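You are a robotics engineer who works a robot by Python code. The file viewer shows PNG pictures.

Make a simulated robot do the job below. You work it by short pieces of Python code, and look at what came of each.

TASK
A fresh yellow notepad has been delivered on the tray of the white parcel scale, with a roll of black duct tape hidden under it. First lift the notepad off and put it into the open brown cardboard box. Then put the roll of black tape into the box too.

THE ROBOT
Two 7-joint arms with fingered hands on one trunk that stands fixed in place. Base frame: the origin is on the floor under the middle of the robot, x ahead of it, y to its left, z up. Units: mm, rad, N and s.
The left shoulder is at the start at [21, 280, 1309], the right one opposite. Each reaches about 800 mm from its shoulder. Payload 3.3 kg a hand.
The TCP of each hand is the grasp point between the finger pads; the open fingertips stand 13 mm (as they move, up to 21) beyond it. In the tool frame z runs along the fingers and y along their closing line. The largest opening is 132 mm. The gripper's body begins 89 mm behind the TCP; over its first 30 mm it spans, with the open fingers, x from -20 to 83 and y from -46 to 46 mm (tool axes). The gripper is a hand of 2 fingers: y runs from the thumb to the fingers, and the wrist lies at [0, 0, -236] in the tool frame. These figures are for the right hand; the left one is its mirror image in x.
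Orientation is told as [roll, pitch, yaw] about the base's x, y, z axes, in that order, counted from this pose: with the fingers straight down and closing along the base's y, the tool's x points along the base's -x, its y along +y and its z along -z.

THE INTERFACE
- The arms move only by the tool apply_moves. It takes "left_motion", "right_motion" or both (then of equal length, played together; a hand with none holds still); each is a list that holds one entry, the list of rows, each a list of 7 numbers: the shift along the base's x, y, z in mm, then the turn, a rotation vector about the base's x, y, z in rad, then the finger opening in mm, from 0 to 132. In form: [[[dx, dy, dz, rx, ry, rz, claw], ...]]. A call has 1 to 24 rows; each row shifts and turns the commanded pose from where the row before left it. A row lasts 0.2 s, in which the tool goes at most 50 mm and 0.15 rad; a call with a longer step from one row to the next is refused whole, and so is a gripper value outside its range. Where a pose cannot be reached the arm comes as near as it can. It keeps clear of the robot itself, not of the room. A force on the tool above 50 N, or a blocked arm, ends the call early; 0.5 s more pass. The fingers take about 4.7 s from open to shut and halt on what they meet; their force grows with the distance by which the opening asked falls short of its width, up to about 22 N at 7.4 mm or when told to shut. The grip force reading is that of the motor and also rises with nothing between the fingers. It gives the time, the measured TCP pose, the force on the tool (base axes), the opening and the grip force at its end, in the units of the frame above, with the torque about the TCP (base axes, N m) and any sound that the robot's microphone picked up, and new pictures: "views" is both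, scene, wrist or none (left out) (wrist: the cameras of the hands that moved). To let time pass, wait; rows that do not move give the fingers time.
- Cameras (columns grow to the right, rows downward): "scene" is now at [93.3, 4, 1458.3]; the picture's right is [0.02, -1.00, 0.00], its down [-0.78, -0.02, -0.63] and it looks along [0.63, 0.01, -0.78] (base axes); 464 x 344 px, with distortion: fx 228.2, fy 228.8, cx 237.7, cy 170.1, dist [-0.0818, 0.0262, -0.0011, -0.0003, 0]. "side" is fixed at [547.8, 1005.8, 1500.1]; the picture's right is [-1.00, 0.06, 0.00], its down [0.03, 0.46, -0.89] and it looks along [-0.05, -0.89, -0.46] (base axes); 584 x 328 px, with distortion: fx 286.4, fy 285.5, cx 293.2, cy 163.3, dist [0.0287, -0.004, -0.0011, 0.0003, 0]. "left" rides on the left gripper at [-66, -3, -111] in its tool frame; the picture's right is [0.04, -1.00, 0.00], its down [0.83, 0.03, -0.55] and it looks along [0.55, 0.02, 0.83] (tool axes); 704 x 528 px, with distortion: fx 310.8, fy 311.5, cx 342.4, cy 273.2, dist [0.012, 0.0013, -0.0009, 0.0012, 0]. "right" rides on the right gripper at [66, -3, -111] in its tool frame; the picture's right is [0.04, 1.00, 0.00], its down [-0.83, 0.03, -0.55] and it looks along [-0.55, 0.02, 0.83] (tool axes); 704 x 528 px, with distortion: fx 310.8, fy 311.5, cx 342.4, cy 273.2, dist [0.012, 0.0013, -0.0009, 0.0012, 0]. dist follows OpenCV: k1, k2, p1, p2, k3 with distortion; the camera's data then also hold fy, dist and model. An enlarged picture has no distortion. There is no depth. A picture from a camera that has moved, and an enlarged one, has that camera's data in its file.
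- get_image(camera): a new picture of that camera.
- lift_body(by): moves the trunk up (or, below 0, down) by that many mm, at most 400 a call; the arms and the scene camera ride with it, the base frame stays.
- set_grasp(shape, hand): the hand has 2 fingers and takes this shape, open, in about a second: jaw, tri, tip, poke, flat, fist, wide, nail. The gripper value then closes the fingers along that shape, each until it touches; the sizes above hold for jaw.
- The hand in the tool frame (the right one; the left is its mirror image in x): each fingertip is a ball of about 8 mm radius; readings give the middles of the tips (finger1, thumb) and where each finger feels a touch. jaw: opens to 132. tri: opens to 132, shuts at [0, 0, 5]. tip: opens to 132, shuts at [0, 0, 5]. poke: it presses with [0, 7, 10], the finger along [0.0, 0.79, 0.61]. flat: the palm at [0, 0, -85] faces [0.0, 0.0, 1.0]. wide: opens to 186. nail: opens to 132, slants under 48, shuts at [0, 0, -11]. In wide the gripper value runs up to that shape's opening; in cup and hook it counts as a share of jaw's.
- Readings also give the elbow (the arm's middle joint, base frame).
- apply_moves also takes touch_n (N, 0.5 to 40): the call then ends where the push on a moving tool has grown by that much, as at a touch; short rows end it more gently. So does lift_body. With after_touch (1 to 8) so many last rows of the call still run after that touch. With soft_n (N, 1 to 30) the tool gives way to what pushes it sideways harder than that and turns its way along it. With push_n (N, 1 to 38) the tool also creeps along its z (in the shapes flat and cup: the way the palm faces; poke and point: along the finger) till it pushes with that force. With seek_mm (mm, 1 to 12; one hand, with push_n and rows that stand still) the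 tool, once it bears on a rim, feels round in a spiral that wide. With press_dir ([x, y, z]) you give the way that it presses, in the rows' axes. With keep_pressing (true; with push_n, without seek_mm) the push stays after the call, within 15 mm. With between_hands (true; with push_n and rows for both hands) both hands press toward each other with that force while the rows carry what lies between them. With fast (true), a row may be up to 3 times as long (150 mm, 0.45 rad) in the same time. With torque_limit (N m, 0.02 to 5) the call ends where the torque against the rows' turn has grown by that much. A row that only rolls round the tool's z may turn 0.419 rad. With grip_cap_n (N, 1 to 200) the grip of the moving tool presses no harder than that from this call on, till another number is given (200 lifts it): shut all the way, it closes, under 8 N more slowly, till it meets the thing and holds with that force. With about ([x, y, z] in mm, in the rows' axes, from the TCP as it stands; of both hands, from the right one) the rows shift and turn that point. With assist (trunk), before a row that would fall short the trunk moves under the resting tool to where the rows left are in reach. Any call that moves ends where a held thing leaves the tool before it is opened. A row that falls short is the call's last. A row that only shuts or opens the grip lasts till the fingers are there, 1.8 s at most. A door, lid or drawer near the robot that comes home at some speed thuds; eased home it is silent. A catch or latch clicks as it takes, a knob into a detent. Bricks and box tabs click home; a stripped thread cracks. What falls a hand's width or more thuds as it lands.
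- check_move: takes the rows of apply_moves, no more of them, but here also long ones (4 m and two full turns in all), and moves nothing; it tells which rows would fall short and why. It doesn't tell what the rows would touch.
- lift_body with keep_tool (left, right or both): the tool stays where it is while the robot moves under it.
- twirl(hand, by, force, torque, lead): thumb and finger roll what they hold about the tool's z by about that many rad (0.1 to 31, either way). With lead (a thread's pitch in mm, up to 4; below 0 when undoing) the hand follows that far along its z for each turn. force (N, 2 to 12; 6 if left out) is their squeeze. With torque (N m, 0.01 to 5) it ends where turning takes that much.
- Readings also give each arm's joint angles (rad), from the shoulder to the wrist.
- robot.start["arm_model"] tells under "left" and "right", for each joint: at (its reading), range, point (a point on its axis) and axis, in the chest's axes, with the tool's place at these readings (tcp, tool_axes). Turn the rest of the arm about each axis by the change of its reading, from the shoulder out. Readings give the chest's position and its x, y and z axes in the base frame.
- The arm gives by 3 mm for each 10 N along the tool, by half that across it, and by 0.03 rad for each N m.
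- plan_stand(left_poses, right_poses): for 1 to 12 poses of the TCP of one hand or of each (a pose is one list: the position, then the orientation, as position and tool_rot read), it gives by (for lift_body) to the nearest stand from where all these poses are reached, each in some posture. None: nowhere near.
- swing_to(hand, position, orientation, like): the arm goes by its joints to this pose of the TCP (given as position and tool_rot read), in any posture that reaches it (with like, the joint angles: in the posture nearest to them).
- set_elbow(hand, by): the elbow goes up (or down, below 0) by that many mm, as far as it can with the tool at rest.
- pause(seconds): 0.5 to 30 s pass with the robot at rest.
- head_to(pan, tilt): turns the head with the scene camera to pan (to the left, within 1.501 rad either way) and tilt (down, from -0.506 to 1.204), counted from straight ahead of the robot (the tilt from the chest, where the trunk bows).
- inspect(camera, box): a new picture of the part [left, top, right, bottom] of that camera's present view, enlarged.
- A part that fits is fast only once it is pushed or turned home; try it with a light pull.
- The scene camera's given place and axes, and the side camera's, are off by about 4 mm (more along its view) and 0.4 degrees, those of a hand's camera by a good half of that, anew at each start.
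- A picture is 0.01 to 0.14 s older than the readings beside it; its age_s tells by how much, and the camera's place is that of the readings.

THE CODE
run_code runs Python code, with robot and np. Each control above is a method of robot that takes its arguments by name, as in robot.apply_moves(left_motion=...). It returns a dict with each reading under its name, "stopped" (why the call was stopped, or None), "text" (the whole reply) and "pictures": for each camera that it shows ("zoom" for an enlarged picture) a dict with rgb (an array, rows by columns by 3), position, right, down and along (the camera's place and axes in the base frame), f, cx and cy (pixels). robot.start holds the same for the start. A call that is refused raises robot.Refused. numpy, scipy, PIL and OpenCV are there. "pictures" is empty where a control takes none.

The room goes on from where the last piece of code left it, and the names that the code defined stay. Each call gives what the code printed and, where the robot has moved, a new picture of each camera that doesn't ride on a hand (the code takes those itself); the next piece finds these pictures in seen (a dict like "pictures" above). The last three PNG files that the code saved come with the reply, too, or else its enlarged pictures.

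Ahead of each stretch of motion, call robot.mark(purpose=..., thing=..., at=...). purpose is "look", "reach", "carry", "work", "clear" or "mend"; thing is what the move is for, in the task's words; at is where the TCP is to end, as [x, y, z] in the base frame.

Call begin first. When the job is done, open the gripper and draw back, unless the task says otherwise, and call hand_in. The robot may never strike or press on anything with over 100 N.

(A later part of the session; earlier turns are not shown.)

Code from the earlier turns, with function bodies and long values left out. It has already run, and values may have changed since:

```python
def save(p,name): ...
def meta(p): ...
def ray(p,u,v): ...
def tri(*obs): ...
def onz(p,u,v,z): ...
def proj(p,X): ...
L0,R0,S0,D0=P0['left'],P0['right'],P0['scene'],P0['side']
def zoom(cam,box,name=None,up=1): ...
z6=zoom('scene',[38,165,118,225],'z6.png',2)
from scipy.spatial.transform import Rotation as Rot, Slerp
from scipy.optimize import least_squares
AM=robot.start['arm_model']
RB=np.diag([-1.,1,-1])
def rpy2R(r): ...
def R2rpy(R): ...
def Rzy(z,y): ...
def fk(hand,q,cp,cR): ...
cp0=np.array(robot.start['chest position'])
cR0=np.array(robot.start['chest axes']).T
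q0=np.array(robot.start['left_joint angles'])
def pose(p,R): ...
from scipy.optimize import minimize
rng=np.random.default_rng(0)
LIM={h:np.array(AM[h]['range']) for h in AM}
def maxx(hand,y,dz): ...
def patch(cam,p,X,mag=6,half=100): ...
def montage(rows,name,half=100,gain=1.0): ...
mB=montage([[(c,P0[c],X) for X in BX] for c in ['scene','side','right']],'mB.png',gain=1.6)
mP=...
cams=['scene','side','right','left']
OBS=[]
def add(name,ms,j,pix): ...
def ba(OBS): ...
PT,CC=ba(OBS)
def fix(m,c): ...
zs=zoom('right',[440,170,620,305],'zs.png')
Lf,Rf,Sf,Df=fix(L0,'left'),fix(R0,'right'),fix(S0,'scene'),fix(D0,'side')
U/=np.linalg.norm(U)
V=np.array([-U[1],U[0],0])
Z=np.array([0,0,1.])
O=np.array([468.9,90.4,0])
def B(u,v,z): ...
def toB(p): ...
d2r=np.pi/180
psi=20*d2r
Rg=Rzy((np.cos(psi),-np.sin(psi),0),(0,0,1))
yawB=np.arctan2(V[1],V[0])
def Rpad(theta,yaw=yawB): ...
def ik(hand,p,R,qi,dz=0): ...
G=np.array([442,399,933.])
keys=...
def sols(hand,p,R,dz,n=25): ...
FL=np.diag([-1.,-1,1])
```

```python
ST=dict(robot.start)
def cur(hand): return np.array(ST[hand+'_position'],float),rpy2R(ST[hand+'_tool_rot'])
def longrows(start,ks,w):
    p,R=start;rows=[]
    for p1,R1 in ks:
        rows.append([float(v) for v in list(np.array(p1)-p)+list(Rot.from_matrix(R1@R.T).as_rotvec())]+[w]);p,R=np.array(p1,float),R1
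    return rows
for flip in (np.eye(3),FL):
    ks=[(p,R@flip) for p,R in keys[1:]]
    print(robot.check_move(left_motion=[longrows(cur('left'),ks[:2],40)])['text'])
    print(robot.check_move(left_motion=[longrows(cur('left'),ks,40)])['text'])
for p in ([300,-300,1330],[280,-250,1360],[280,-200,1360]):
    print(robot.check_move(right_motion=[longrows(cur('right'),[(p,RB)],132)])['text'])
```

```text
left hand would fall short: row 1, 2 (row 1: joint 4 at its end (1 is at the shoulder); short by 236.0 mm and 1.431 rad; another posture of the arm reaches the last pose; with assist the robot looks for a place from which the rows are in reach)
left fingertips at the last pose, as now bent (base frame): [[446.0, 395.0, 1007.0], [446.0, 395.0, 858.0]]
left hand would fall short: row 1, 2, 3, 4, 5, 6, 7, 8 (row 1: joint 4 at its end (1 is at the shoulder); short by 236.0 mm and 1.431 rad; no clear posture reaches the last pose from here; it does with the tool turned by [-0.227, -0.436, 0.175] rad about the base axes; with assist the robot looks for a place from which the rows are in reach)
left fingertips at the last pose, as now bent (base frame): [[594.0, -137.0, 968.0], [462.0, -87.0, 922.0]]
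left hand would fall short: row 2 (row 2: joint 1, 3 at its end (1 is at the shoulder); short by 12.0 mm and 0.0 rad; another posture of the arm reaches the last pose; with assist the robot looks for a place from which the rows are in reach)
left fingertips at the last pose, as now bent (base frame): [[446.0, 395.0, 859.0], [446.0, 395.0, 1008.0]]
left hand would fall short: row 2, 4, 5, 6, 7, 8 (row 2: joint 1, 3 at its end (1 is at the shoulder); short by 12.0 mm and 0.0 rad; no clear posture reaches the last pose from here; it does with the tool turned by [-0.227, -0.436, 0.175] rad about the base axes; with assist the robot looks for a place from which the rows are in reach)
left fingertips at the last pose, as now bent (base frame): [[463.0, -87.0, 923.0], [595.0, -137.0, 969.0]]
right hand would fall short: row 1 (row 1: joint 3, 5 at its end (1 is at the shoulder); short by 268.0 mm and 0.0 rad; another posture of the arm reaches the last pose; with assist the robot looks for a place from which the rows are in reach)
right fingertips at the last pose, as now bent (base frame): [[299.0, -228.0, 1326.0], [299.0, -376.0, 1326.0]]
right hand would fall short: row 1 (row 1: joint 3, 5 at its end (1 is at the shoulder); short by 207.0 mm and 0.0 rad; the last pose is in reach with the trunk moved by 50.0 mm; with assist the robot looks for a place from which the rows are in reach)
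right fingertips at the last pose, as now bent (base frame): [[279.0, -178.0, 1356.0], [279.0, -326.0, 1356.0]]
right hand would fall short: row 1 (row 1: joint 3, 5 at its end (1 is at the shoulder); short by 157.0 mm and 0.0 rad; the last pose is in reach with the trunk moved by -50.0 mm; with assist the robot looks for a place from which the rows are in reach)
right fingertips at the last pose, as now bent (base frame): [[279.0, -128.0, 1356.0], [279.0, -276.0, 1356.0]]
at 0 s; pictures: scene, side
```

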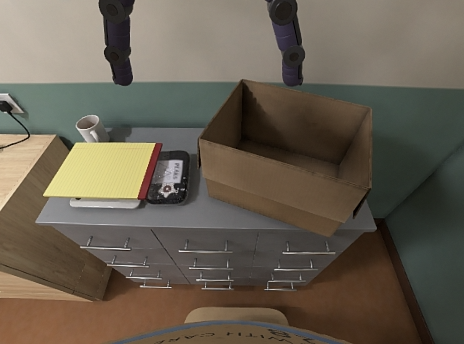

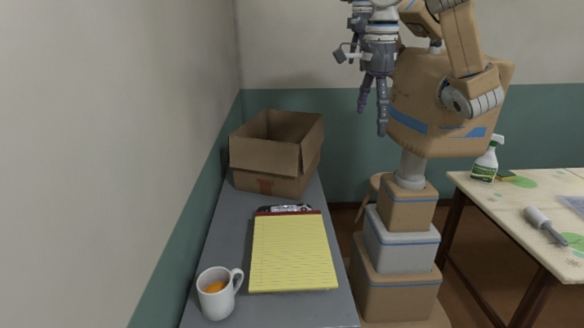

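```python
Rg=Rzy((np.cos(psi),-np.sin(psi),0),(0,0,-1))
def swingdev(hand,qa,qb,dz):
    cp=cp0+[0,0,dz];T=np.array([fk(hand,qa+(qb-qa)*t,cp,cR0)[0] for t in np.linspace(0,1,21)])
    a,b=T[0],T[-1];t=np.clip((T-a)@(b-a)/((b-a)@(b-a)),0,1)
    return np.linalg.norm(T-(a+t[:,None]*(b-a)),axis=1).max().round(),T.min(0).round(),T.max(0).round()
for dz in (0,-90):
  for p in ([330,440,960],[350,440,1060],[400,450,1100]):
    print(dz,p)
    for q,pts in sols('left',np.array(p),Rg,dz,14):
        print('  ',q.round(2),pts[3].round(),swingdev('left',q0,q,dz))
qr0=np.array(robot.start['right_joint angles'])
```

```text
0 [330, 440, 960]
   [ 0.03  1.15 -1.53  1.36  1.44  0.34 -1.79] [  25.  534. 1164.] (np.float64(409.0), array([ 41., 433., 960.]), array([ 458.,  683., 1557.]))
   [ 0.03  1.15 -1.53  1.36  1.44  0.34 -1.79] [  25.  534. 1164.] (np.float64(409.0), array([ 41., 433., 960.]), array([ 458.,  683., 1557.]))
   [-0.22  1.14 -1.14  1.42  1.26  0.46 -1.87] [   0.  534. 1165.] (np.float64(413.0), array([ 34., 433., 960.]), array([ 445.,  689., 1527.]))
   [-0.59  1.01 -0.46  1.52  0.81  0.64 -2.1 ] [ -51.  520. 1158.] (np.float64(423.0), array([ 22., 433., 960.]), array([ 423.,  700., 1481.]))
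   [-0.56  0.45  0.56  1.54 -0.68  0.67 -2.86] [ -97.  419. 1081.] (np.float64(406.0), array([ 95., 433., 960.]), array([ 404.,  761., 1365.]))
   [-0.55  0.44  0.58  1.54 -0.72  0.66 -2.88] [ -96.  417. 1078.] (np.float64(406.0), array([ 98., 433., 960.]), array([ 404.,  763., 1362.]))
   [ 2.68  2.06  2.42  1.48  1.01  0.58 -1.99] [ -30.  528. 1162.] (np.float64(58.0), array([330., 433., 960.]), array([ 351.,  494., 1310.]))
0 [350, 440, 1060]
   [ 0.93  1.46 -2.43  1.83  1.42  0.23 -1.9 ] [  48.  567. 1261.] (np.float64(505.0), array([ -79.,  358., 1060.]), array([ 441.,  656., 1673.]))
   [-1.06  1.13  0.13  1.92  0.63  0.45 -2.13] [ -71.  545. 1226.] (np.float64(492.0), array([ -78.,  433., 1060.]), array([ 393.,  679., 1514.]))
   [-0.4   0.29  0.97  1.88 -1.1   0.35 -2.67] [ -72.  387. 1053.] (np.float64(424.0), array([  72.,  433., 1060.]), array([ 382.,  762., 1377.]))
   [ 2.43  1.68  2.54  1.87  1.18  0.32 -1.96] [   6.  568. 1257.] (np.float64(22.0), array([ 348.,  421., 1060.]), array([ 364.,  440., 1310.]))
0 [400, 450, 1100]
   [ 2.57  2.48 -2.5   1.94 -0.47  0.35 -2.35] [ -80.  473. 1114.] (np.float64(742.0), array([-370.,  377., 1100.]), array([ 408.,  687., 1756.]))
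   [-1.12  1.35  0.22  1.92  0.75  0.31 -1.95] [ -19.  566. 1259.] (np.float64(530.0), array([-122.,  433., 1096.]), array([ 427.,  674., 1564.]))
   [-1.12  1.35  0.22  1.92  0.75  0.31 -1.95] [ -20.  565. 1259.] (np.float64(530.0), array([-122.,  433., 1096.]), array([ 427.,  674., 1564.]))
   [-1.11  1.33  0.22  1.92  0.72  0.31 -1.96] [ -24.  564. 1256.] (np.float64(528.0), array([-120.,  433., 1096.]), array([ 427.,  676., 1562.]))
   [-0.73  0.84  0.51  1.95 -0.14  0.37 -2.24] [ -85.  505. 1155.] (np.float64(492.0), array([ -48.,  433., 1100.]), array([ 422.,  728., 1500.]))
   [-0.71  0.82  0.52  1.95 -0.18  0.37 -2.25] [ -85.  502. 1151.] (np.float64(491.0), array([ -45.,  433., 1100.]), array([ 422.,  730., 1497.]))
-90 [330, 440, 960]
   [ 0.41  1.47 -1.94  1.82  1.44  0.28 -1.93] [  34.  567. 1163.] (np.float64(471.0), array([-50., 399., 960.]), array([ 425.,  655., 1538.]))
   [-0.85  1.4  -0.5   1.86  1.18  0.38 -1.99] [  -9.  565. 1160.] (np.float64(475.0), array([-70., 433., 960.]), array([ 395.,  659., 1446.]))
   [-0.97  1.36 -0.32  1.87  1.1   0.4  -2.01] [ -22.  563. 1158.] (np.float64(480.0), array([-76., 433., 960.]), array([ 391.,  660., 1437.]))
   [-1.    0.84  0.35  1.94  0.2   0.55 -2.3 ] [-123.  503. 1097.] (np.float64(472.0), array([-45., 433., 960.]), array([ 374.,  697., 1377.]))
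-90 [350, 440, 1060]
   [ 2.34  2.54 -2.26  2.18 -0.48  0.34 -2.2 ] [-130.  464. 1049.] (np.float64(724.0), array([-360.,  329., 1060.]), array([ 361.,  671., 1637.]))
   [ 0.61  1.81 -1.84  2.16  1.11  0.27 -1.94] [ -10.  569. 1250.] (np.float64(543.0), array([-146.,  364., 1060.]), array([ 401.,  644., 1579.]))
   [-0.36  1.83 -1.13  2.13  1.44  0.21 -1.9 ] [  50.  568. 1261.] (np.float64(506.0), array([-119.,  420., 1060.]), array([ 387.,  628., 1517.]))
   [-0.36  1.83 -1.13  2.13  1.44  0.21 -1.9 ] [  50.  568. 1261.] (np.float64(506.0), array([-119.,  420., 1060.]), array([ 387.,  628., 1517.]))
   [-0.81  0.61  0.88  2.18 -0.47  0.34 -2.2 ] [-130.  465. 1050.] (np.float64(494.0), array([-68., 433., 994.]), array([ 363.,  705., 1384.]))
   [-0.54  0.45  1.02  2.17 -0.88  0.3  -2.26] [-97. 429. 997.] (np.float64(471.0), array([ -26.,  433., 1002.]), array([ 362.,  724., 1361.]))
   [-0.52  0.44  1.04  2.17 -0.91  0.3  -2.27] [-93. 426. 993.] (np.float64(469.0), array([ -23.,  433., 1002.]), array([ 362.,  725., 1359.]))
   [ 2.78  1.31  2.01  2.13  1.44  0.21 -1.9 ] [  50.  568. 1261.] (np.float64(8.0), array([ 342.,  431., 1060.]), array([ 352.,  440., 1220.]))
-90 [400, 450, 1100]
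   [ 2.52  2.37 -2.27  2.13 -0.53  0.22 -2.07] [ -78.  498. 1051.] (np.float64(742.0), array([-371.,  334., 1100.]), array([ 400.,  684., 1664.]))
   [ 1.67  1.98 -2.19  2.14  0.36  0.23 -1.89] [ -71.  557. 1194.] (np.float64(656.0), array([-262.,  318., 1100.]), array([ 428.,  670., 1650.]))
   [ 1.5   1.93 -2.11  2.13  0.47  0.23 -1.86] [ -60.  561. 1211.] (np.float64(640.0), array([-242.,  323., 1100.]), array([ 430.,  667., 1645.]))
   [ 0.07  1.88 -1.19  2.1   1.11  0.14 -1.75] [  27.  565. 1283.] (np.float64(547.0), array([-148.,  406., 1088.]), array([ 426.,  648., 1579.]))
   [-0.02  1.89 -1.13  2.1   1.15  0.13 -1.74] [  35.  564. 1286.] (np.float64(545.0), array([-147.,  411., 1082.]), array([ 425.,  646., 1574.]))
   [-0.5   2.   -0.89  2.07  1.44  0.07 -1.7 ] [  85.  554. 1299.] (np.float64(539.0), array([-150.,  430., 1057.]), array([ 420.,  632., 1550.]))
   [-0.67  0.79  0.86  2.13 -0.47  0.23 -2.06] [ -82.  503. 1060.] (np.float64(520.0), array([-87., 433., 994.]), array([ 402.,  719., 1437.]))
   [-0.45  0.66  0.92  2.12 -0.77  0.2  -2.12] [ -58.  477. 1018.] (np.float64(501.0), array([ -50.,  433., 1004.]), array([ 403.,  737., 1420.]))
   [ 2.74  1.17  2.21  2.08  1.37  0.08 -1.71] [  73.  557. 1297.] (np.float64(29.0), array([ 348.,  414., 1100.]), array([ 400.,  450., 1220.]))
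at 0 s; pictures: none, as the robot has not moved
```

```python
def wristpose(w,R): return np.array(w)+236*R[:,2],R
for (u,v,z) in [(90,20,1190),(80,40,1160),(80,50,1160),(70,55,1160),(60,60,1160),(60,50,1150),(50,65,1150)]:
    p,R=wristpose(B(u,v,z),Rpad(72))
    print(u,v,z,toB(p),robot.plan_stand(left_poses=[pose(p,R)])['text'])
# right arm aside by its shoulder
for dq in ([0,.55,0,0,0,0,0],[-.2,.6,0,0,0,0,0]):
    a=fk('right',qr0,cp0,cR0)
    ks=[]
    for t in np.linspace(0,1,5)[1:]:
        p,R,pts=fk('right',qr0+t*np.array(dq),cp0,cR0);ks.append((p+cur('right')[0]-a[0],R))
    print(ks[-1][0],R2rpy(R),pts[5],robot.check_move(right_motion=[longrows(cur('right'),ks,132)])['text'])
```

```text
90 20 1190 [170.7  88.5 979.1] by: -100.0
80 40 1160 [160.7 108.5 949.1] by: None
80 50 1160 [160.7 118.5 949.1] by: None
70 55 1160 [150.7 123.5 949.1] by: None
60 60 1160 [140.7 128.5 949.1] by: None
60 50 1150 [140.7 118.5 939.1] by: None
50 65 1150 [130.7 133.5 939.1] by: None
[ 348.3959 -105.0614 1477.4811] [ 0.4751  0.0624 -0.2586] [ 329.2548 -215.8641 1688.8285] every row is in reach
right fingertips at the last pose, as now bent (base frame): [[366.0, -42.0, 1508.0], [328.0, -168.0, 1441.0]]
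[ 381.0593 -120.5549 1416.1398] [ 0.4604  0.266  -0.2898] [ 400.2483 -240.0195 1622.0087] every row is in reach
right fingertips at the last pose, as now bent (base frame): [[407.0, -59.0, 1445.0], [352.0, -181.0, 1381.0]]
at 0 s; pictures: scene, side
```

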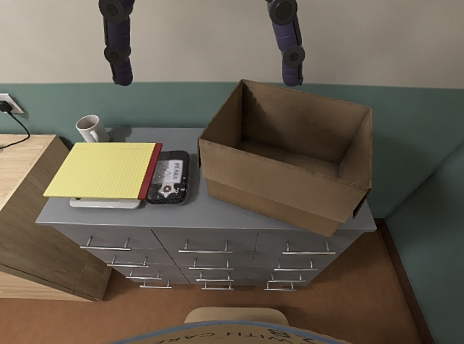

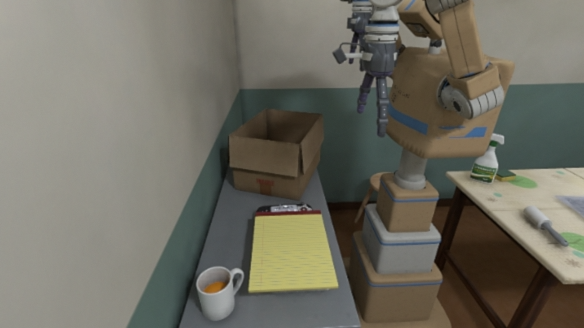

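```python
import time
t0=time.time()
def okstand(p,R,hand='left'): return robot.plan_stand(**{hand+'_poses':[pose(p,R)]})['by']
for y in (280,150,80,40,0,-40):
    lo,hi=380,600
    for k in range(6):
        m=(lo+hi)/2
        if okstand(*wristpose((m,y,1160),Rpad(72))) is not None: lo=m
        else: hi=m
    print(y,lo,toB((lo,y,1160)),okstand(*wristpose((lo,y,1160),Rpad(72))),time.time()-t0)
```

```text
280 562.1875 [-210.2   21.2 1160. ] -200.0 1.7863433361053467
150 545.0 [ -82.4   50.5 1160. ] -200.0 3.590226173400879
80 524.375 [  -9.6   55.6 1160. ] -200.0 4.971784591674805
40 500.3125 [  36.3   47.  1160. ] -200.0 6.185287237167358
0 459.0625 [  88.1   22.4 1160. ] -100.0 7.397759675979614
-40 393.75 [ 148.4  -24.9 1160. ] -100.0 8.736615657806396
at 0 s; pictures: scene, side
```

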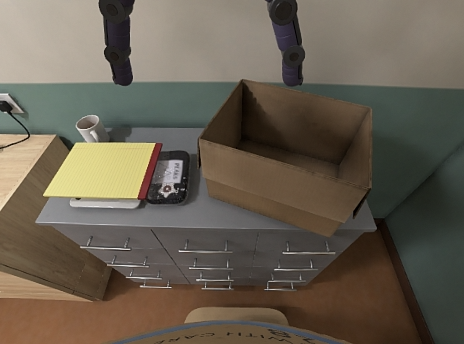

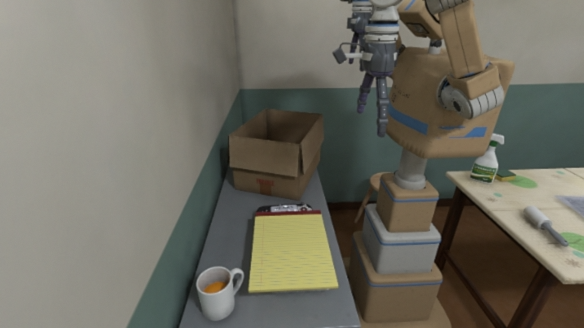

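```python
MY=np.diag([1.,-1,1]);MX=np.diag([-1.,1,1])
def mir(p,R,dz=90): return MY@p+[0,0,dz],MY@R@MX
def okmove(hand,ks,w=132): 
    t=robot.check_move(**{hand+'_motion':[longrows(cur(hand),ks,w)]})['text'];return t.startswith('every'),t.split('\n')[0]
for flip in (np.eye(3),FL):
  for y in (80,40,0,-40):
    lo,hi=380,600;why=''
    for k in range(6):
        m=(lo+hi)/2
        ok,t=okmove('right',[mir(*wristpose((380,80,1280),Rpad(60)@flip)),mir(*wristpose((m,y,1160),Rpad(72)@flip))])
        if ok: lo=m
        else: hi=m;why=t
    print(y,lo,toB((lo,y,1160)),why[:170])
```

```text
80 380 [  40.8  -79.7 1160. ] right hand would fall short: row 1, 2 (row 1: the arm would meet the robot's body; short by 243.0 mm and 2.025 rad; another posture of the arm reaches the last pose; with
40 380 [  78.3  -65.7 1160. ] right hand would fall short: row 1, 2 (row 1: the arm would meet the robot's body; short by 243.0 mm and 2.025 rad; another posture of the arm reaches the last pose; with
0 380 [ 115.8  -51.7 1160. ] right hand would fall short: row 1, 2 (row 1: the arm would meet the robot's body; short by 243.0 mm and 2.025 rad; another posture of the arm reaches the last pose; with
-40 380 [ 153.2  -37.8 1160. ] right hand would fall short: row 1, 2 (row 1: the arm would meet the robot's body; short by 243.0 mm and 2.025 rad; another posture of the arm reaches the last pose; with
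80 380 [  40.8  -79.7 1160. ] right hand would fall short: row 1, 2 (row 1: the arm would meet the robot's body; short by 230.0 mm and 1.152 rad; another posture of the arm reaches the last pose; with
40 380 [  78.3  -65.7 1160. ] right hand would fall short: row 1, 2 (row 1: the arm would meet the robot's body; short by 230.0 mm and 1.152 rad; another posture of the arm reaches the last pose; with
0 380 [ 115.8  -51.7 1160. ] right hand would fall short: row 1, 2 (row 1: the arm would meet the robot's body; short by 230.0 mm and 1.152 rad; another posture of the arm reaches the last pose; with
-40 380 [ 153.2  -37.8 1160. ] right hand would fall short: row 1, 2 (row 1: the arm would meet the robot's body; short by 230.0 mm and 1.152 rad; another posture of the arm reaches the last pose; with
at 0 s; pictures: scene, side
```

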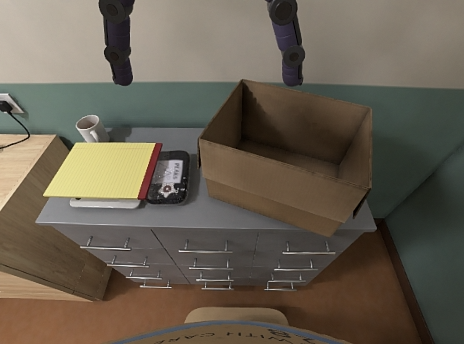

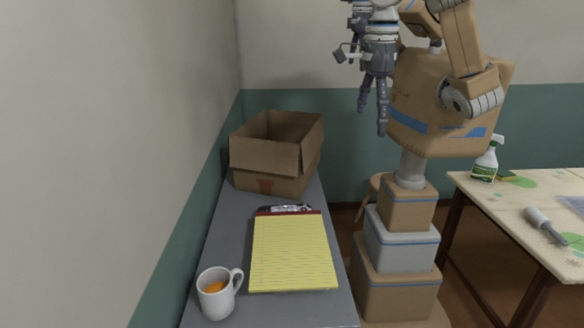

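```python
def jpath(hand,qa,qb,n=8,dz=0):
    return [fk(hand,qa+(qb-qa)*t,cp0+[0,0,dz],cR0)[:2] for t in np.linspace(0,1,n+1)[1:]]
found=None
for flip in (np.eye(3),FL):
    T=mir(*wristpose((450,80,1280),Rpad(72)@flip))
    for q,pts in sols('right',*T,0,10):
        r=okmove('right',jpath('right',qr0,q))
        print(flip[0,0],q.round(2),pts[3].round(),r[1][:150])
        if r[0] and found is None: found=(q,flip)
if found:
  q,flip=found
  for y in (80,40,0,-40):
    lo,hi=380,600;why=''
    for k in range(6):
        m=(lo+hi)/2
        ok,t=okmove('right',jpath('right',qr0,q)+[mir(*wristpose((m,y,1160),Rpad(72)@flip))])
        if ok: lo=m
        else: hi=m;why=t
    print(y,lo,toB((lo,y,1160)),why[:170])
```

```text
1.0 [ 1.88  0.01 -1.58  1.05 -1.24  0.32 -0.82] [ 300. -256. 1395.] every row is in reach
-1.0 [ 1.85  0.01 -1.53  1.03 -1.28  0.29  2.29] [ 301. -255. 1390.] every row is in reach
80 541.5625 [ -15.6   71.7 1160. ] right hand would fall short: row 9 (row 9: joint 3 at its end (1 is at the shoulder); short by 9.0 mm and 0.0 rad; the last pose is in reach with the trunk moved by -50.0
40 510.625 [  32.7   56.7 1160. ] right hand would fall short: row 9 (row 9: the arm would meet the robot's body; short by 8.0 mm and 0.0 rad; no clear posture reaches the last pose from here; it does wit
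0 462.5 [  86.9   25.6 1160. ] right hand would fall short: row 9 (row 9: the arm would meet the robot's body; short by 6.0 mm and 0.0 rad; no clear posture reaches the last pose from here; it does wit
-40 383.4375 [ 152.   -34.5 1160. ] right hand would fall short: row 9 (row 9: the arm would meet the robot's body; short by 16.0 mm and 0.0 rad; another posture of the arm reaches the last pose; with assis
at 0 s; pictures: scene, side
```

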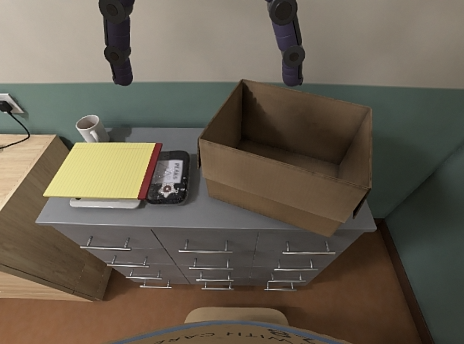

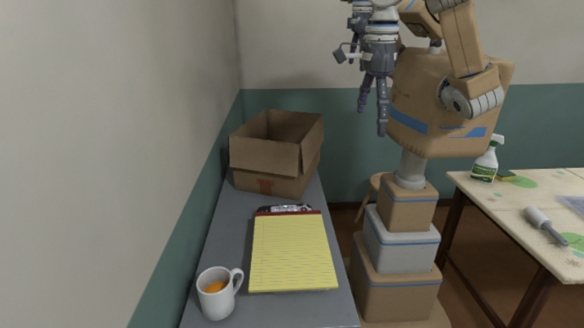

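```python
psi=25*d2r
Rg=Rzy((np.cos(psi),-np.sin(psi),0),(0,0,-1))
def rod(a,t):
    K=np.array([[0,-a[2],a[1]],[a[2],0,-a[0]],[-a[1],a[0],0]])
    return np.eye(3)+np.sin(t)[:,None,None]*K+(1-np.cos(t))[:,None,None]*(K@K)
def fkv(hand,Q,dz=0):
    m=AM[hand];n=len(Q);R=np.tile(np.eye(3),(n,1,1));t=np.zeros((n,3));pts=[];cp=cp0+[0,0,dz]
    for i in range(7):
        a=np.array(m['axis'][i]);p=np.array(m['point'][i]);pts.append(R@p+t)
        Ri=rod(a/np.linalg.norm(a),Q[:,i]-m['at'][i]);t=np.einsum('nij,nj->ni',R,p-Ri@p)+t;R=R@Ri
    return cp+(R@np.array(m['tcp'])+t)@cR0.T,cR0@R@np.array(m['tool_axes']).T,cp+np.stack(pts,1)@cR0.T
PRE=G-110*Rg[:,2]+[0,0,10]
ts=np.linspace(0,1,13)[1:,None]
def path2(x): return np.vstack([q0,q0+(x[:7]-q0)*ts,x[:7]+(x[7:]-x[:7])*ts])
def cost(x,dz=0):
    Q=path2(x);P,R,pts=fkv('left',Q,dz)
    L=np.linalg.norm(np.diff(P,axis=0),axis=1).sum()
    A=np.arccos(np.clip((np.einsum('nij,nij->n',R[1:],R[:-1])-1)/2,-1,1)).sum()
    e=np.sum((P[-1]-PRE)**2)+np.sum((200*(R[-1]-Rg))**2)
    pen=np.sum(np.clip(np.minimum(P[:,0]-345,1080-P[:,2]),0,None)**2)+np.sum(np.clip(P[:,0]-640,0,None)**2)
    return (L+100*A+30*np.linalg.norm(np.diff(Q,axis=0),axis=1).sum()+e+.2*pen)/1000
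bd=np.vstack([LIM['left']+[.1,-.1]]*2);bd[1,0]=-.1;bd[7+2]=[-1.5,.3];bd[7]=[-.8,1.2]
res=[]
for k in range(8):
    x=np.r_[[1.2,.3,.8,1,0,0,-2]+rng.normal(0,.4,7),[-.35,.55,.3,1.6,-.4,.4,-2.6]]
    r=minimize(cost,np.clip(x,bd[:,0],bd[:,1]),bounds=bd,method='SLSQP',options=dict(maxiter=200));res.append(r)
    print(round(r.fun,3),r.x.round(2))
xb=min(res,key=lambda r:r.fun).x
P,R,pts=fkv('left',path2(xb))
for i in range(0,25,2):print(P[i].round(),R[i][:,2].round(2),pts[i,3].round(),pts[i,5].round())
print(swingdev('left',q0,xb[:7],0),swingdev('left',xb[:7],xb[7:],0))
print(okmove('left',[(P[i],R[i]) for i in range(2,25,2)]+[(G,Rg)]))
```

```text
1.661 [ 1.76 -0.1   1.64  1.    1.37  1.91 -1.05 -0.55  0.88 -0.17  1.39  0.35
  0.85 -2.27]
1.569 [ 0.52 -0.1   1.04  1.05  1.37  1.82 -1.1  -0.58  0.85 -0.11  1.4   0.28
  0.87 -2.32]
1.569 [ 0.52 -0.1   1.04  1.05  1.37  1.82 -1.1  -0.58  0.85 -0.11  1.4   0.28
  0.87 -2.31]
1.569 [ 0.52 -0.1   1.04  1.05  1.37  1.82 -1.1  -0.58  0.85 -0.11  1.4   0.28
  0.87 -2.31]
1.661 [ 1.76 -0.1   1.64  1.    1.37  1.91 -1.05 -0.55  0.88 -0.17  1.39  0.35
  0.85 -2.27]
1.661 [ 1.76 -0.1   1.64  1.    1.37  1.91 -1.05 -0.55  0.88 -0.17  1.39  0.35
  0.85 -2.27]
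1.661 [ 1.76 -0.1   1.64  1.    1.37  1.91 -1.05 -0.55  0.88 -0.17  1.39  0.35
  0.85 -2.27]
1.661 [ 1.76 -0.1   1.64  1.    1.37  1.91 -1.05 -0.55  0.88 -0.17  1.39  0.35
  0.85 -2.27]
[ 348.  433. 1310.] [ 0. -0. -1.] [ 172.  303. 1559.] [ 348.  433. 1547.]
[ 299.  496. 1240.] [-0.42  0.18 -0.89] [ 247.  301. 1494.] [ 399.  453. 1450.]
[ 244.  543. 1214.] [-0.76  0.32 -0.56] [ 296.  297. 1408.] [ 424.  467. 1347.]
[ 211.  571. 1219.] [-0.9   0.42 -0.1 ] [ 313.  293. 1311.] [ 425.  472. 1242.]
[ 212.  577. 1229.] [-0.8   0.45  0.39] [ 298.  288. 1214.] [ 401.  470. 1137.]
[ 237.  561. 1217.] [-0.48  0.42  0.77] [ 250.  282. 1127.] [ 351.  460. 1036.]
[ 263.  524. 1168.] [-0.03  0.34  0.94] [ 176.  275. 1061.] [271. 444. 946.]
[ 245.  557. 1189.] [0.02 0.2  0.98] [ 132.  318. 1041.] [240. 510. 958.]
[ 258.  578. 1208.] [0.16 0.1  0.98] [  84.  360. 1035.] [221. 554. 976.]
[ 300.  579. 1206.] [0.38 0.02 0.93] [  37.  399. 1042.] [210. 575. 988.]
[ 351.  553. 1164.] [ 0.65 -0.09  0.76] [  -6.  435. 1062.] [199. 575. 985.]
[ 377.  504. 1072.] [ 0.86 -0.25  0.44] [ -40.  468. 1093.] [173. 563. 967.]
[338. 446. 945.] [ 0.91 -0.42  0.  ] [ -62.  497. 1131.] [124. 546. 944.]
(np.float64(97.0), array([ 208.,  433., 1168.]), array([ 348.,  577., 1310.])) (np.float64(93.0), array([245., 446., 945.]), array([ 376.,  581., 1211.]))
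(True, 'every row is in reach')
at 0 s; pictures: scene, side
```

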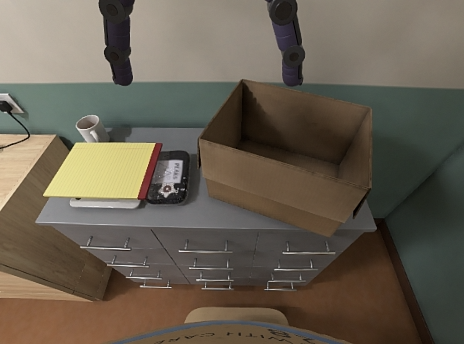

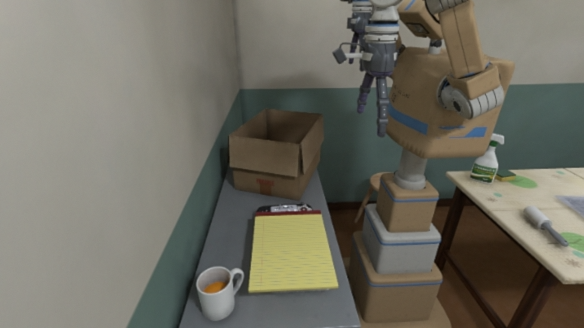

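```python
xb_flipneg=xb.copy()
Rg=Rzy((np.cos(psi),-np.sin(psi),0),(0,0,1))
res=[]
for k in range(8):
    x=np.r_[[1.2,.5,1,1.5,0,-1,-.3]+rng.normal(0,.4,7),[-.35,.55,.3,1.6,-.4,.4,.6]]
    r=minimize(cost,np.clip(x,bd[:,0],bd[:,1]),bounds=bd,method='SLSQP',options=dict(maxiter=200));res.append(r)
    print(round(r.fun,3),r.x.round(2))
xb=min(res,key=lambda r:r.fun).x
P,R,pts=fkv('left',path2(xb))
for i in range(0,25,2):print(P[i].round(),R[i][:,2].round(2),R[i][:,1].round(2),pts[i,3].round(),pts[i,5].round())
print(swingdev('left',q0,xb[:7],0),swingdev('left',xb[:7],xb[7:],0))
print(okmove('left',[(P[i],R[i]) for i in range(2,25,2)]+[(G,Rg)]))
```

```text
1.803 [ 1.81 -0.1   1.67  0.89  1.37  1.85 -0.12 -0.57  0.84 -0.09  1.4   0.23
  0.86  0.8 ]
1.704 [ 0.64 -0.1   1.04  0.94  1.37  1.73  0.54 -0.58  0.83 -0.06  1.41  0.2
  0.87  0.78]
1.704 [ 0.64 -0.1   1.04  0.94  1.37  1.73  0.54 -0.58  0.83 -0.06  1.41  0.21
  0.87  0.78]
1.704 [ 0.64 -0.1   1.04  0.94  1.37  1.73  0.54 -0.58  0.83 -0.06  1.41  0.2
  0.87  0.78]
1.704 [ 0.64 -0.1   1.04  0.94  1.37  1.73  0.54 -0.58  0.83 -0.06  1.41  0.21
  0.87  0.78]
1.704 [ 0.64 -0.1   1.04  0.94  1.37  1.73  0.54 -0.58  0.83 -0.06  1.41  0.2
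  0.87  0.78]
1.803 [ 1.81 -0.1   1.67  0.89  1.37  1.85 -0.12 -0.57  0.84 -0.08  1.4   0.23
  0.86  0.8 ]
1.803 [ 1.81 -0.1   1.67  0.89  1.37  1.85 -0.12 -0.57  0.84 -0.09  1.4   0.23
  0.86  0.8 ]
[ 348.  433. 1310.] [ 0. -0. -1.] [-0.  1. -0.] [ 172.  303. 1559.] [ 348.  433. 1547.]
[ 308.  497. 1247.] [-0.38  0.19 -0.9 ] [-0.31  0.9   0.32] [ 243.  301. 1499.] [ 398.  452. 1461.]
[ 263.  546. 1221.] [-0.7   0.35 -0.62] [-0.34  0.6   0.73] [ 291.  297. 1420.] [ 429.  463. 1367.]
[ 236.  577. 1221.] [-0.86  0.47 -0.2 ] [-0.13  0.17  0.98] [ 313.  293. 1330.] [ 439.  465. 1268.]
[ 237.  587. 1226.] [-0.8   0.54  0.26] [ 0.12 -0.29  0.95] [ 305.  288. 1238.] [ 426.  460. 1164.]
[ 262.  575. 1213.] [-0.53  0.54  0.65] [ 0.19 -0.67  0.72] [ 268.  282. 1152.] [ 388.  447. 1059.]
[ 289.  543. 1165.] [-0.12  0.49  0.87] [ 0.02 -0.87  0.49] [ 206.  275. 1083.] [319. 428. 961.]
[ 264.  582. 1183.] [-0.05  0.34  0.94] [-0.2  -0.93  0.32] [ 159.  317. 1054.] [275. 501. 961.]
[ 271.  604. 1202.] [0.12 0.22 0.97] [-0.46 -0.85  0.25] [ 106.  358. 1040.] [242. 552. 973.]
[ 309.  603. 1202.] [0.37 0.11 0.92] [-0.68 -0.65  0.35] [  52.  396. 1042.] [221. 577. 985.]
[ 358.  572. 1162.] [ 0.65 -0.03  0.76] [-0.71 -0.38  0.59] [   3.  432. 1060.] [204. 580. 983.]
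[ 381.  516. 1070.] [ 0.87 -0.22  0.44] [-0.47 -0.14  0.87] [ -38.  464. 1090.] [175. 567. 967.]
[338. 446. 945.] [ 0.91 -0.42  0.  ] [-0.  0.  1.] [ -66.  493. 1129.] [123. 546. 944.]
(np.float64(93.0), array([ 233.,  433., 1165.]), array([ 348.,  587., 1310.])) (np.float64(80.0), array([262., 446., 945.]), array([ 381.,  607., 1206.]))
(True, 'every row is in reach')
at 0 s; pictures: scene, side
```

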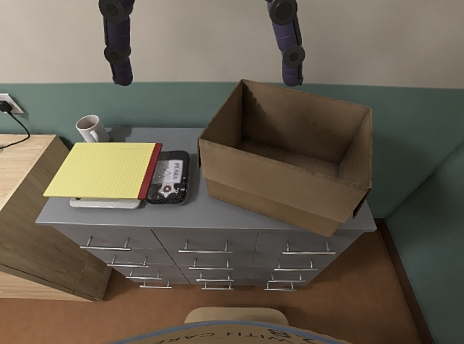

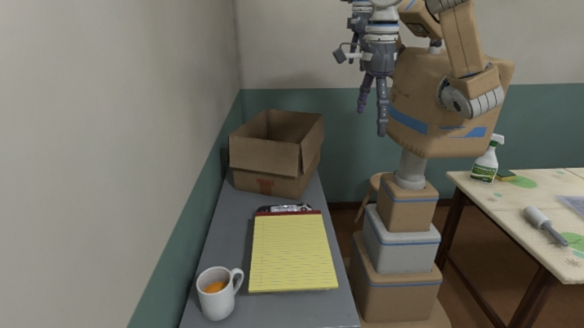

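```python
from scipy.special import comb
tt=np.linspace(0,1,25);NB=5
BEZ=np.array([comb(NB,k)*tt**k*(1-tt)**(NB-k) for k in range(NB+1)]).T
def pathb(x): return BEZ@np.vstack([q0,x.reshape(-1,7)])
LO=LIM['left'][:,0]+.1;HI=LIM['left'][:,1]-.1;LO[1]=-.1;HI[4]=1.465
def costb(x,dz=0,show=False):
    Q=pathb(x);P,R,pts=fkv('left',Q,dz)
    dl=np.linalg.norm(np.diff(P,axis=0),axis=1);da=np.linalg.norm(R[1:]-R[:-1],axis=(1,2))/np.sqrt(2);dq=np.linalg.norm(np.diff(Q,axis=0),axis=1)
    e=np.sum((P[-1]-PRE)**2)+np.sum((200*(R[-1]-Rg))**2)
    pen=np.sum(np.clip(np.minimum(P[:,0]-345,1060-P[:,2]),0,None)**2)+np.sum(np.clip(P[:,0]-620,0,None)**2)
    lim=np.sum(np.clip(LO-Q,0,None)**2+np.clip(Q-HI,0,None)**2)+max(0,Q[-1,2]-.3)**2+max(0,Q[-1,0]-1)**2
    if show: print(dl.sum(),da.sum(),dq.sum(),e,pen,lim)
    return (np.sqrt(24*np.sum(dl**2+(250*da)**2+(60*dq)**2))+.2*e+.1*pen+1e4*lim)/1000
res=[]
for k in range(6):
    x=np.array([[2.4,.3,2,1.4,1,0,-1],[2,.3,1.8,1.4,.5,-1,-.5],[1.2,0,1.3,1.4,-.5,-1.5,0],[.2,0,.8,1.4,-1,-.5,0],[-.35,.55,.3,1.5,-.4,.6,.6]])+rng.normal(0,.25,(5,7))
    r=minimize(costb,x.ravel(),method='L-BFGS-B',options=dict(maxiter=400,maxfun=20000));res.append(r)
    print(round(r.fun,3),end=' ');costb(r.x,show=True)
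xb=min(res,key=lambda r:r.fun).x
Q=pathb(xb);P,R,pts=fkv('left',Q)
for i in range(0,25,2):print(P[i].round(),R[i][:,2].round(2),R[i][:,1].round(2),pts[i,3].round(),pts[i,5].round(),Q[i].round(2))
print(okmove('left',[(P[i],R[i]) for i in range(2,25,2)]+[(G,Rg)]))
```

```text
1.192 656.6888350878355 2.708183371766352 8.267531298865118 60.39954989049554 203.7214238316235 5.3370092169709486e-05
1.066 620.2519095255725 2.7203352932379747 7.812063524232884 10.24993885260652 21.10539680540272 9.004700153730572e-05
1.081 634.9346225601455 2.712795192532589 7.847892470605903 14.086455255441926 35.74310693003817 8.333847306123814e-05
1.066 621.3103890099975 2.716455127798887 7.8285911771393994 10.894140695088439 20.64267980125864 9.214668245481644e-05
1.192 655.1300576326357 2.712529594099411 8.250715653333687 61.49474136398852 200.6115375472191 4.891703410945216e-05
1.071 571.6795673553177 2.8092218578854715 7.7662043518751 6.74276871452769 7.931172004580185 0.00010107258491545603
[ 348.  433. 1310.] [ 0. -0. -1.] [-0.  1. -0.] [ 172.  303. 1559.] [ 348.  433. 1547.] [ 2.65 -0.    2.11  1.35  1.46  1.14 -1.09]
[ 383.  492. 1272.] [ 0.11  0.11 -0.99] [0.02 0.99 0.12] [ 214.  291. 1529.] [ 358.  465. 1505.] [ 2.45 -0.06  1.86  1.4   1.34  0.82 -1.41]
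[ 424.  542. 1226.] [ 0.23  0.26 -0.94] [0.08 0.96 0.28] [ 269.  283. 1464.] [ 371.  482. 1448.] [ 2.13 -0.09  1.55  1.41  1.4   0.36 -1.55]
[ 454.  581. 1183.] [ 0.32  0.41 -0.85] [0.07 0.89 0.46] [ 307.  277. 1369.] [ 378.  483. 1385.] [ 1.75 -0.1   1.22  1.46  1.47 -0.12 -1.52]
[ 472.  607. 1154.] [ 0.41  0.57 -0.71] [0.02 0.77 0.63] [ 309.  271. 1259.] [ 375.  472. 1322.] [ 1.34 -0.11  0.88  1.57  1.44 -0.53 -1.33]
[ 481.  605. 1134.] [ 0.52  0.66 -0.54] [0.01 0.63 0.77] [ 268.  269. 1153.] [ 359.  449. 1263.] [ 0.93 -0.09  0.6   1.74  1.3  -0.8  -1.02]
[ 472.  577. 1111.] [ 0.62  0.67 -0.41] [0.03 0.51 0.86] [ 190.  274. 1071.] [ 326.  420. 1209.] [ 0.53 -0.06  0.39  1.95  1.06 -0.92 -0.64]
[ 442.  547. 1093.] [ 0.71  0.64 -0.3 ] [0.03 0.4  0.92] [  89.  289. 1025.] [ 275.  396. 1164.] [ 0.15  0.    0.27  2.14  0.77 -0.88 -0.24]
[ 406.  520. 1089.] [ 0.8   0.57 -0.17] [-0.    0.28  0.96] [ -15.  314. 1021.] [ 216.  385. 1128.] [-0.21  0.09  0.25  2.28  0.48 -0.69  0.13]
[ 379.  491. 1084.] [ 0.91  0.41 -0.05] [-0.02  0.18  0.98] [ -98.  351. 1051.] [ 163.  395. 1096.] [-0.52  0.22  0.3   2.3   0.25 -0.39  0.43]
[ 357.  466. 1056.] [ 0.99  0.15 -0.01] [-0.01  0.12  0.99] [-141.  395. 1094.] [ 124.  431. 1058.] [-0.74  0.37  0.36  2.18  0.1   0.    0.63]
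[ 341.  458. 1008.] [ 0.99 -0.13  0.  ] [0.01 0.06 1.  ] [-135.  440. 1120.] [ 106.  488. 1007.] [-0.79  0.55  0.34  1.88  0.02  0.43  0.69]
[342. 446. 945.] [ 0.91 -0.42 -0.  ] [0. 0. 1.] [ -72.  480. 1117.] [127. 544. 946.] [-0.58  0.75  0.11  1.42 -0.08  0.85  0.62]
(False, "left hand would fall short: row 7, 8, 9, 10, 11, 12, 13 (row 7: the arm would meet the robot's body; short by 23.0 mm and 0.087 rad; another posture of the arm reaches the last pose; with assist the robot looks for a place from which the rows are in reach)")
at 0 s; pictures: scene, side
```

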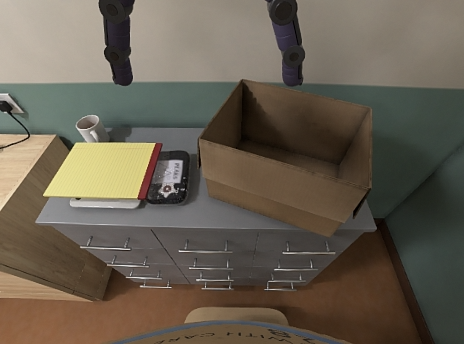

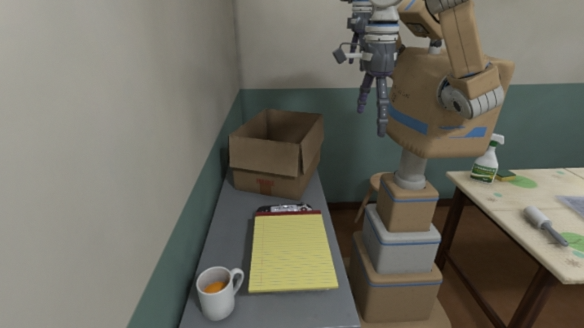

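```python
def rv(R): return Rot.from_matrix(R).as_rotvec()
def ex(v): return Rot.from_rotvec(v).as_matrix()
pL0,RL0=cur('left')
rv0=rv(Rg@RL0.T)
def arc(par,n=12):
    c1,c2,r1,r2=par.reshape(4,3);out=[]
    for t in np.linspace(0,1,n+1)[1:]:
        b=[(1-t)**3,3*t*(1-t)**2,3*t*t*(1-t),t**3]
        out.append((b[0]*pL0+b[1]*c1+b[2]*c2+b[3]*PRE,ex(b[1]*r1+b[2]*r2+b[3]*rv0)@RL0))
    return out
def plen(ks,start):
    ks=[start]+ks
    return sum(np.linalg.norm(a[0]-b[0]) for a,b in zip(ks,ks[1:])),sum(np.linalg.norm(rv(a[1]@b[1].T)) for a,b in zip(ks,ks[1:]))
Bm=np.array([[3*t*(1-t)**2,3*t*t*(1-t)] for t in tt])
cP=np.linalg.lstsq(Bm,P-np.outer((1-tt)**3,pL0)-np.outer(tt**3,PRE),rcond=None)[0]
cRr=np.linalg.lstsq(Bm,np.array([rv(r@RL0.T) for r in R])-np.outer(tt**3,rv0),rcond=None)[0]
par0=np.r_[cP.ravel(),cRr.ravel()];print(par0)
tail=[(G,Rg),(G+[0,0,90],Rg),(np.array([500,330,1200]),Rpad(20,-.1))]
good=[];t0=time.time();n=0
while time.time()-t0<50:
    par=par0+np.r_[rng.normal(0,90,6),rng.normal(0,.45,6)]+np.r_[0,0,0,0,80,0,np.zeros(6)]
    ks=arc(par);Pk=np.array([k[0] for k in ks])
    if np.any((Pk[:,0]>380)&(Pk[:,2]<1040)) or Pk[:,0].max()>620: continue
    n+=1
    ok,t=okmove('left',ks+tail)
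    if ok: good.append((plen(ks,(pL0,RL0)),par))
print(n,len(good))
good.sort(key=lambda g:g[0][0]+150*g[0][1])
for g in good[:6]:print(np.round(g[0],2),g[1].round(2))
```

```text
[ 609.9986  781.1204 1054.2019  364.6789  455.5968 1192.8471    0.5099
   -0.4685   -0.1573    1.7691   -0.6058   -0.2871]
22 0
at 0 s; pictures: scene, side
```

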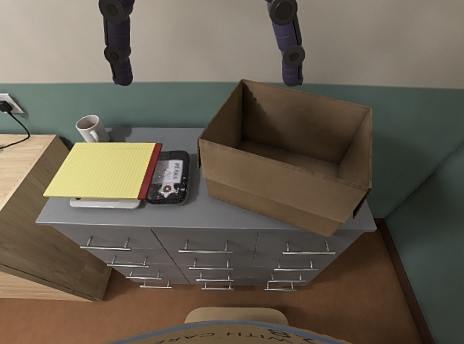

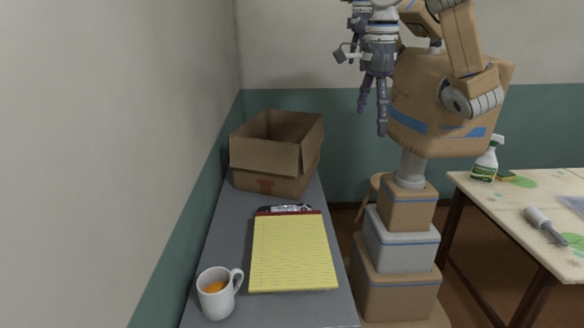

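```python
def cost2(x,dz=0,show=False):
    Qq=path2(x);P,R,pts=fkv('left',Qq,dz)
    dl=np.linalg.norm(np.diff(P,axis=0),axis=1);da=np.linalg.norm(R[1:]-R[:-1],axis=(1,2))/np.sqrt(2)
    e=np.sum((P[-1]-PRE)**2)+np.sum((200*(R[-1]-Rg))**2)
    pen=np.sum(np.clip(np.minimum(P[:,0]-345,1080-P[:,2]),0,None)**2)+np.sum(np.clip(P[:,0]-620,0,None)**2)+np.sum(np.clip(1130-P[:13,2],0,None)**2)
    if show: print(dl.sum(),da.sum(),e,pen)
    return (dl.sum()+250*da.sum()+.3*e+.2*pen)/1000
bd2=bd.copy();bd2[1,0]=0.0;bd2[2]=[-.5,.5];bd2[0]=[-.5,.9];bd2[4]=[-1.2,1.2]
res=[]
for i in (10,12,14,16):
    x=np.r_[Q[i],Q[-1]]
    r=minimize(cost2,np.clip(x,bd2[:,0],bd2[:,1]),bounds=bd2,method='SLSQP',options=dict(maxiter=200));res.append(r)
    print(round(r.fun,3),r.x.round(2));cost2(r.x,show=True)
xs=min(res,key=lambda r:r.fun).x
P2,R2,pts=fkv('left',path2(xs))
for i in range(0,25,2):print(P2[i].round(),R2[i][:,2].round(2),R2[i][:,1].round(2),pts[i,3].round(),pts[i,5].round())
print(swingdev('left',q0,xs[:7],0),swingdev('left',xs[:7],xs[7:],0))
```

```text
2.493 [ 0.9   0.    0.5   0.98  1.2   0.75 -0.09 -0.65  0.94 -0.2   1.48  0.51
  0.8   0.95]
828.10878051459 5.169555778880721 485.314853374616 1132.450312020154
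2.493 [ 0.9   0.    0.5   0.98  1.2   0.75 -0.09 -0.65  0.94 -0.2   1.48  0.51
  0.8   0.95]
828.0738917259591 5.169470653896236 484.63566651017146 1133.748247648812
2.493 [ 0.9   0.    0.5   0.98  1.2   0.75 -0.09 -0.65  0.94 -0.2   1.48  0.51
  0.8   0.95]
828.070666354769 5.169069555487869 484.2893858427361 1134.7875408403418
2.451 [ 0.34  0.    0.5   1.01  1.2   1.28  0.5  -0.66  0.89 -0.11  1.47  0.39
  0.83  0.88]
755.0178016759332 5.666838262863799 436.0104715767273 742.6763059638638
[ 348.  433. 1310.] [ 0. -0. -1.] [-0.  1. -0.] [ 172.  303. 1559.] [ 348.  433. 1547.]
[ 302.  519. 1237.] [-0.38  0.19 -0.9 ] [-0.39  0.85  0.35] [ 250.  306. 1489.] [ 391.  473. 1451.]
[ 245.  586. 1216.] [-0.7   0.37 -0.6 ] [-0.43  0.45  0.78] [ 299.  307. 1397.] [ 412.  498. 1359.]
[ 218.  626. 1233.] [-0.85  0.51 -0.15] [-0.2  -0.06  0.98] [ 312.  307. 1293.] [ 418.  506. 1267.]
[ 237.  635. 1250.] [-0.74  0.58  0.35] [-0.02 -0.52  0.85] [ 288.  304. 1191.] [ 410.  497. 1169.]
[ 288.  612. 1229.] [-0.38  0.59  0.72] [-0.08 -0.79  0.61] [ 228.  300. 1103.] [ 377.  473. 1059.]
[ 331.  558. 1147.] [0.13 0.52 0.85] [-0.34 -0.78  0.53] [ 140.  294. 1042.] [301. 435. 947.]
[ 330.  578. 1153.] [0.28 0.4  0.87] [-0.48 -0.73  0.49] [  94.  334. 1031.] [264. 484. 946.]
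[ 342.  581. 1151.] [0.46 0.26 0.85] [-0.6  -0.61  0.52] [  48.  373. 1033.] [232. 519. 951.]
[ 360.  566. 1133.] [0.66 0.11 0.74] [-0.64 -0.44  0.63] [   5.  410. 1048.] [204. 540. 957.]
[ 373.  535. 1092.] [ 0.83 -0.06  0.56] [-0.56 -0.26  0.79] [ -31.  445. 1073.] [178. 550. 960.]
[ 366.  494. 1031.] [ 0.92 -0.24  0.3 ] [-0.34 -0.11  0.94] [ -57.  476. 1107.] [148. 550. 959.]
[327. 447. 956.] [ 0.91 -0.41  0.  ] [-0. -0.  1.] [ -71.  504. 1145.] [112. 545. 956.]
(np.float64(164.0), array([ 218.,  433., 1147.]), array([ 348.,  635., 1310.])) (np.float64(44.0), array([327., 447., 956.]), array([ 374.,  581., 1153.]))
at 0 s; pictures: none, as the robot has not moved
```

```python
_A={h:[np.array(a)/np.linalg.norm(a) for a in AM[h]['axis']] for h in AM}
_K={h:[np.array([[0,-a[2],a[1]],[a[2],0,-a[0]],[-a[1],a[0],0]]) for a in _A[h]] for h in AM}
_P={h:np.array(AM[h]['point']) for h in AM}
I3=np.eye(3)
def fkj(h,q,dz=0):
    m=AM[h];R=cR0;t=cp0+[0,0,dz];ps=[];ax=[]
    for i in range(7):
        p=_P[h][i];K=_K[h][i];d=q[i]-m['at'][i];ps.append(R@p+t);ax.append(R@_A[h][i])
        Ri=I3+np.sin(d)*K+(1-np.cos(d))*(K@K);t=R@(p-Ri@p)+t;R=R@Ri
    tcp=R@m['tcp']+t;ps=np.array(ps);ax=np.array(ax)
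    return tcp,R@np.array(m['tool_axes']).T,np.vstack([np.cross(ax,tcp-ps).T,200*ax.T]),ps
def rvs(M):
    v=np.array([M[2,1]-M[1,2],M[0,2]-M[2,0],M[1,0]-M[0,1]])/2;s=np.linalg.norm(v)
    return v*np.arctan2(s,(np.trace(M)-1)/2)/max(s,1e-9)
def track(h,q,ks,dz=0,g=0.):
    lo=LIM[h][:,0].copy();hi=LIM[h][:,1].copy();mid=(lo+hi)/2;half=(hi-lo)/2;lo[1]=-.2;q=q.copy();Qs=[];es=[]
    for p,R in ks:
        for it in range(3):
            t,Rt,J,_=fkj(h,q,dz);e=np.r_[p-t,200*rvs(R@Rt.T)];free=np.ones(7)
            for _ in range(3):
                Jf=J*free;Ji=Jf.T@np.linalg.inv(Jf@Jf.T+100*np.eye(6));dq=Ji@e
                if g and it==0:
                    n=-g*(q-mid)/half**2*free;dq=dq+n-Ji@(Jf@n)
                bad=((q<=lo+1e-6)&(dq<0))|((q>=hi-1e-6)&(dq>0))
                if not bad.any():break
                free=free*~bad
            q=np.clip(q+dq*min(1,.25/max(abs(dq).max(),1e-9)),lo,hi)
        Qs.append(q);es.append(np.linalg.norm(e))
    return np.array(Qs),np.array(es)
for g in (0,.1):
    Qs,es=track('left',q0,arc(par0,30),g=g);print(g);print(np.c_[Qs,es][::3].round(2))
good=[];t0=time.time();n=0
while time.time()-t0<45:
    par=par0+np.r_[rng.normal(0,130,6),rng.normal(0,.7,6)]+np.r_[0,0,0,50,80,0,np.zeros(6)]
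    ks=arc(par,30);Pk=np.array([k[0] for k in ks])
    if np.any((Pk[:,0]>380)&(Pk[:,2]<1030)) or Pk[:,0].max()>620: continue
    n+=1
    Qs,es=track('left',q0,ks)
    if es.max()<5 and Qs[-1,0]<1: good.append((plen(ks,(pL0,RL0)),par,Qs[-1]))
print(n,len(good))
good.sort(key=lambda g:g[0][0]+150*g[0][1])
for g in good[:6]:print(np.round(g[0],2),g[1].round(2),g[2].round(2),okmove('left',arc(g[1])+tail)[1][:140])
```

```text
0
[[  2.53   0.01   2.01   1.31   1.39   1.    -1.24   0.15]
 [  2.28  -0.02   1.84   1.35   1.18   0.61  -1.52   0.02]
 [  2.09  -0.12   1.77   1.52   0.98   0.25  -1.68   0.01]
 [  2.12  -0.19   2.06   1.77   0.51  -0.05  -1.88   0.15]
 [  2.13  -0.2    2.35   1.98   0.07  -0.45  -1.91   0.8 ]
 [  2.    -0.2    2.57   2.15  -0.45  -0.85  -1.62  10.46]
 [  1.51  -0.2    2.57   2.19  -1.47  -1.04  -0.54  29.54]
 [  1.49  -0.2    2.57   2.2   -1.47  -1.13  -0.62 110.64]
 [  1.43  -0.2    2.57   2.11  -1.47  -1.27  -0.8  116.98]
 [  1.4   -0.03   2.57   1.95  -1.22  -1.74  -1.35 148.46]]
0.1
[[  2.53   0.01   2.01   1.31   1.38   1.    -1.24   0.16]
 [  2.29  -0.02   1.85   1.35   1.16   0.62  -1.53   0.02]
 [  2.1   -0.12   1.78   1.52   0.97   0.25  -1.68   0.01]
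 [  2.12  -0.19   2.06   1.77   0.51  -0.05  -1.88   0.14]
 [  2.13  -0.2    2.35   1.98   0.07  -0.45  -1.91   1.  ]
 [  2.    -0.2    2.57   2.15  -0.45  -0.85  -1.62  10.82]
 [  1.51  -0.2    2.57   2.19  -1.47  -1.04  -0.54  29.56]
 [  1.49  -0.2    2.57   2.2   -1.47  -1.13  -0.62 110.59]
 [  1.55  -0.2    2.57   2.21  -1.47  -1.21  -0.89 146.64]
 [  1.4   -0.02   2.57   1.95  -1.22  -1.74  -1.35 148.24]]
2692 98
[578.51   2.82] [ 610.52  793.76 1127.17  348.61  510.45 1158.57    0.6    -0.05   -1.18
    1.71   -0.08   -0.25] [-0.46  0.58  0.43  1.33 -0.71  0.8   0.24] left hand would fall short: row 7, 9, 10, 11, 12, 13, 14, 15 (row 7: the arm would meet the robot's body; short by 9.0 mm and 0.035 rad; ano
[549.03   3.09] [ 514.79  785.83 1131.37  279.69  534.43 1153.65    0.91    0.21   -0.21
    1.98    0.07   -0.19] [-0.56  0.75  0.1   1.4  -0.08  0.87  0.62] left hand would fall short: row 4, 7, 8, 9, 10, 11, 12, 13, 14, 15 (row 4: the arm would meet the robot's body; short by 13.0 mm and 0.087 r
[585.81   2.86] [ 465.85  849.68 1123.08  406.91  526.84 1258.59    1.05   -0.54   -0.55
    1.61    0.08    0.25] [-0.55  0.7   0.2   1.39 -0.27  0.86  0.5 ] left hand would fall short: row 6, 8, 9, 10, 11, 12, 13, 14, 15 (row 6: the arm would meet the robot's body; short by 9.0 mm and 0.052 rad; 
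[550.25   3.21] [ 570.39  730.18  932.79  376.97  533.43 1309.17    1.2     0.9    -0.72
    2.03   -1.03   -0.71] [-0.5   0.62  0.35  1.36 -0.55  0.83  0.33] left hand would fall short: row 3, 4 (row 3: the arm would meet the robot's body; short by 12.0 mm and 0.07 rad; another posture of the arm 
[515.66   3.48] [ 503.73  733.3  1093.27  377.91  539.76 1191.21    1.17    0.01    1.08
    1.87    0.33   -1.38] [-0.56  0.73  0.15  1.4  -0.17  0.87  0.56] left hand would fall short: row 4, 5, 6 (row 4: the arm would meet the robot's body; short by 26.0 mm and 0.227 rad; another posture of the 
[593.81   3.13] [ 610.04  693.85 1012.46  293.19  682.69 1150.56    0.52    0.3    -1.06
    2.03    0.12    0.32] [-0.5   0.62  0.36  1.36 -0.57  0.83  0.32] left hand would fall short: row 6, 10, 11, 12, 13, 14, 15 (row 6: the arm would meet the robot's body; short by 5.0 mm and 0.035 rad; anothe
at 0 s; pictures: scene, side
```

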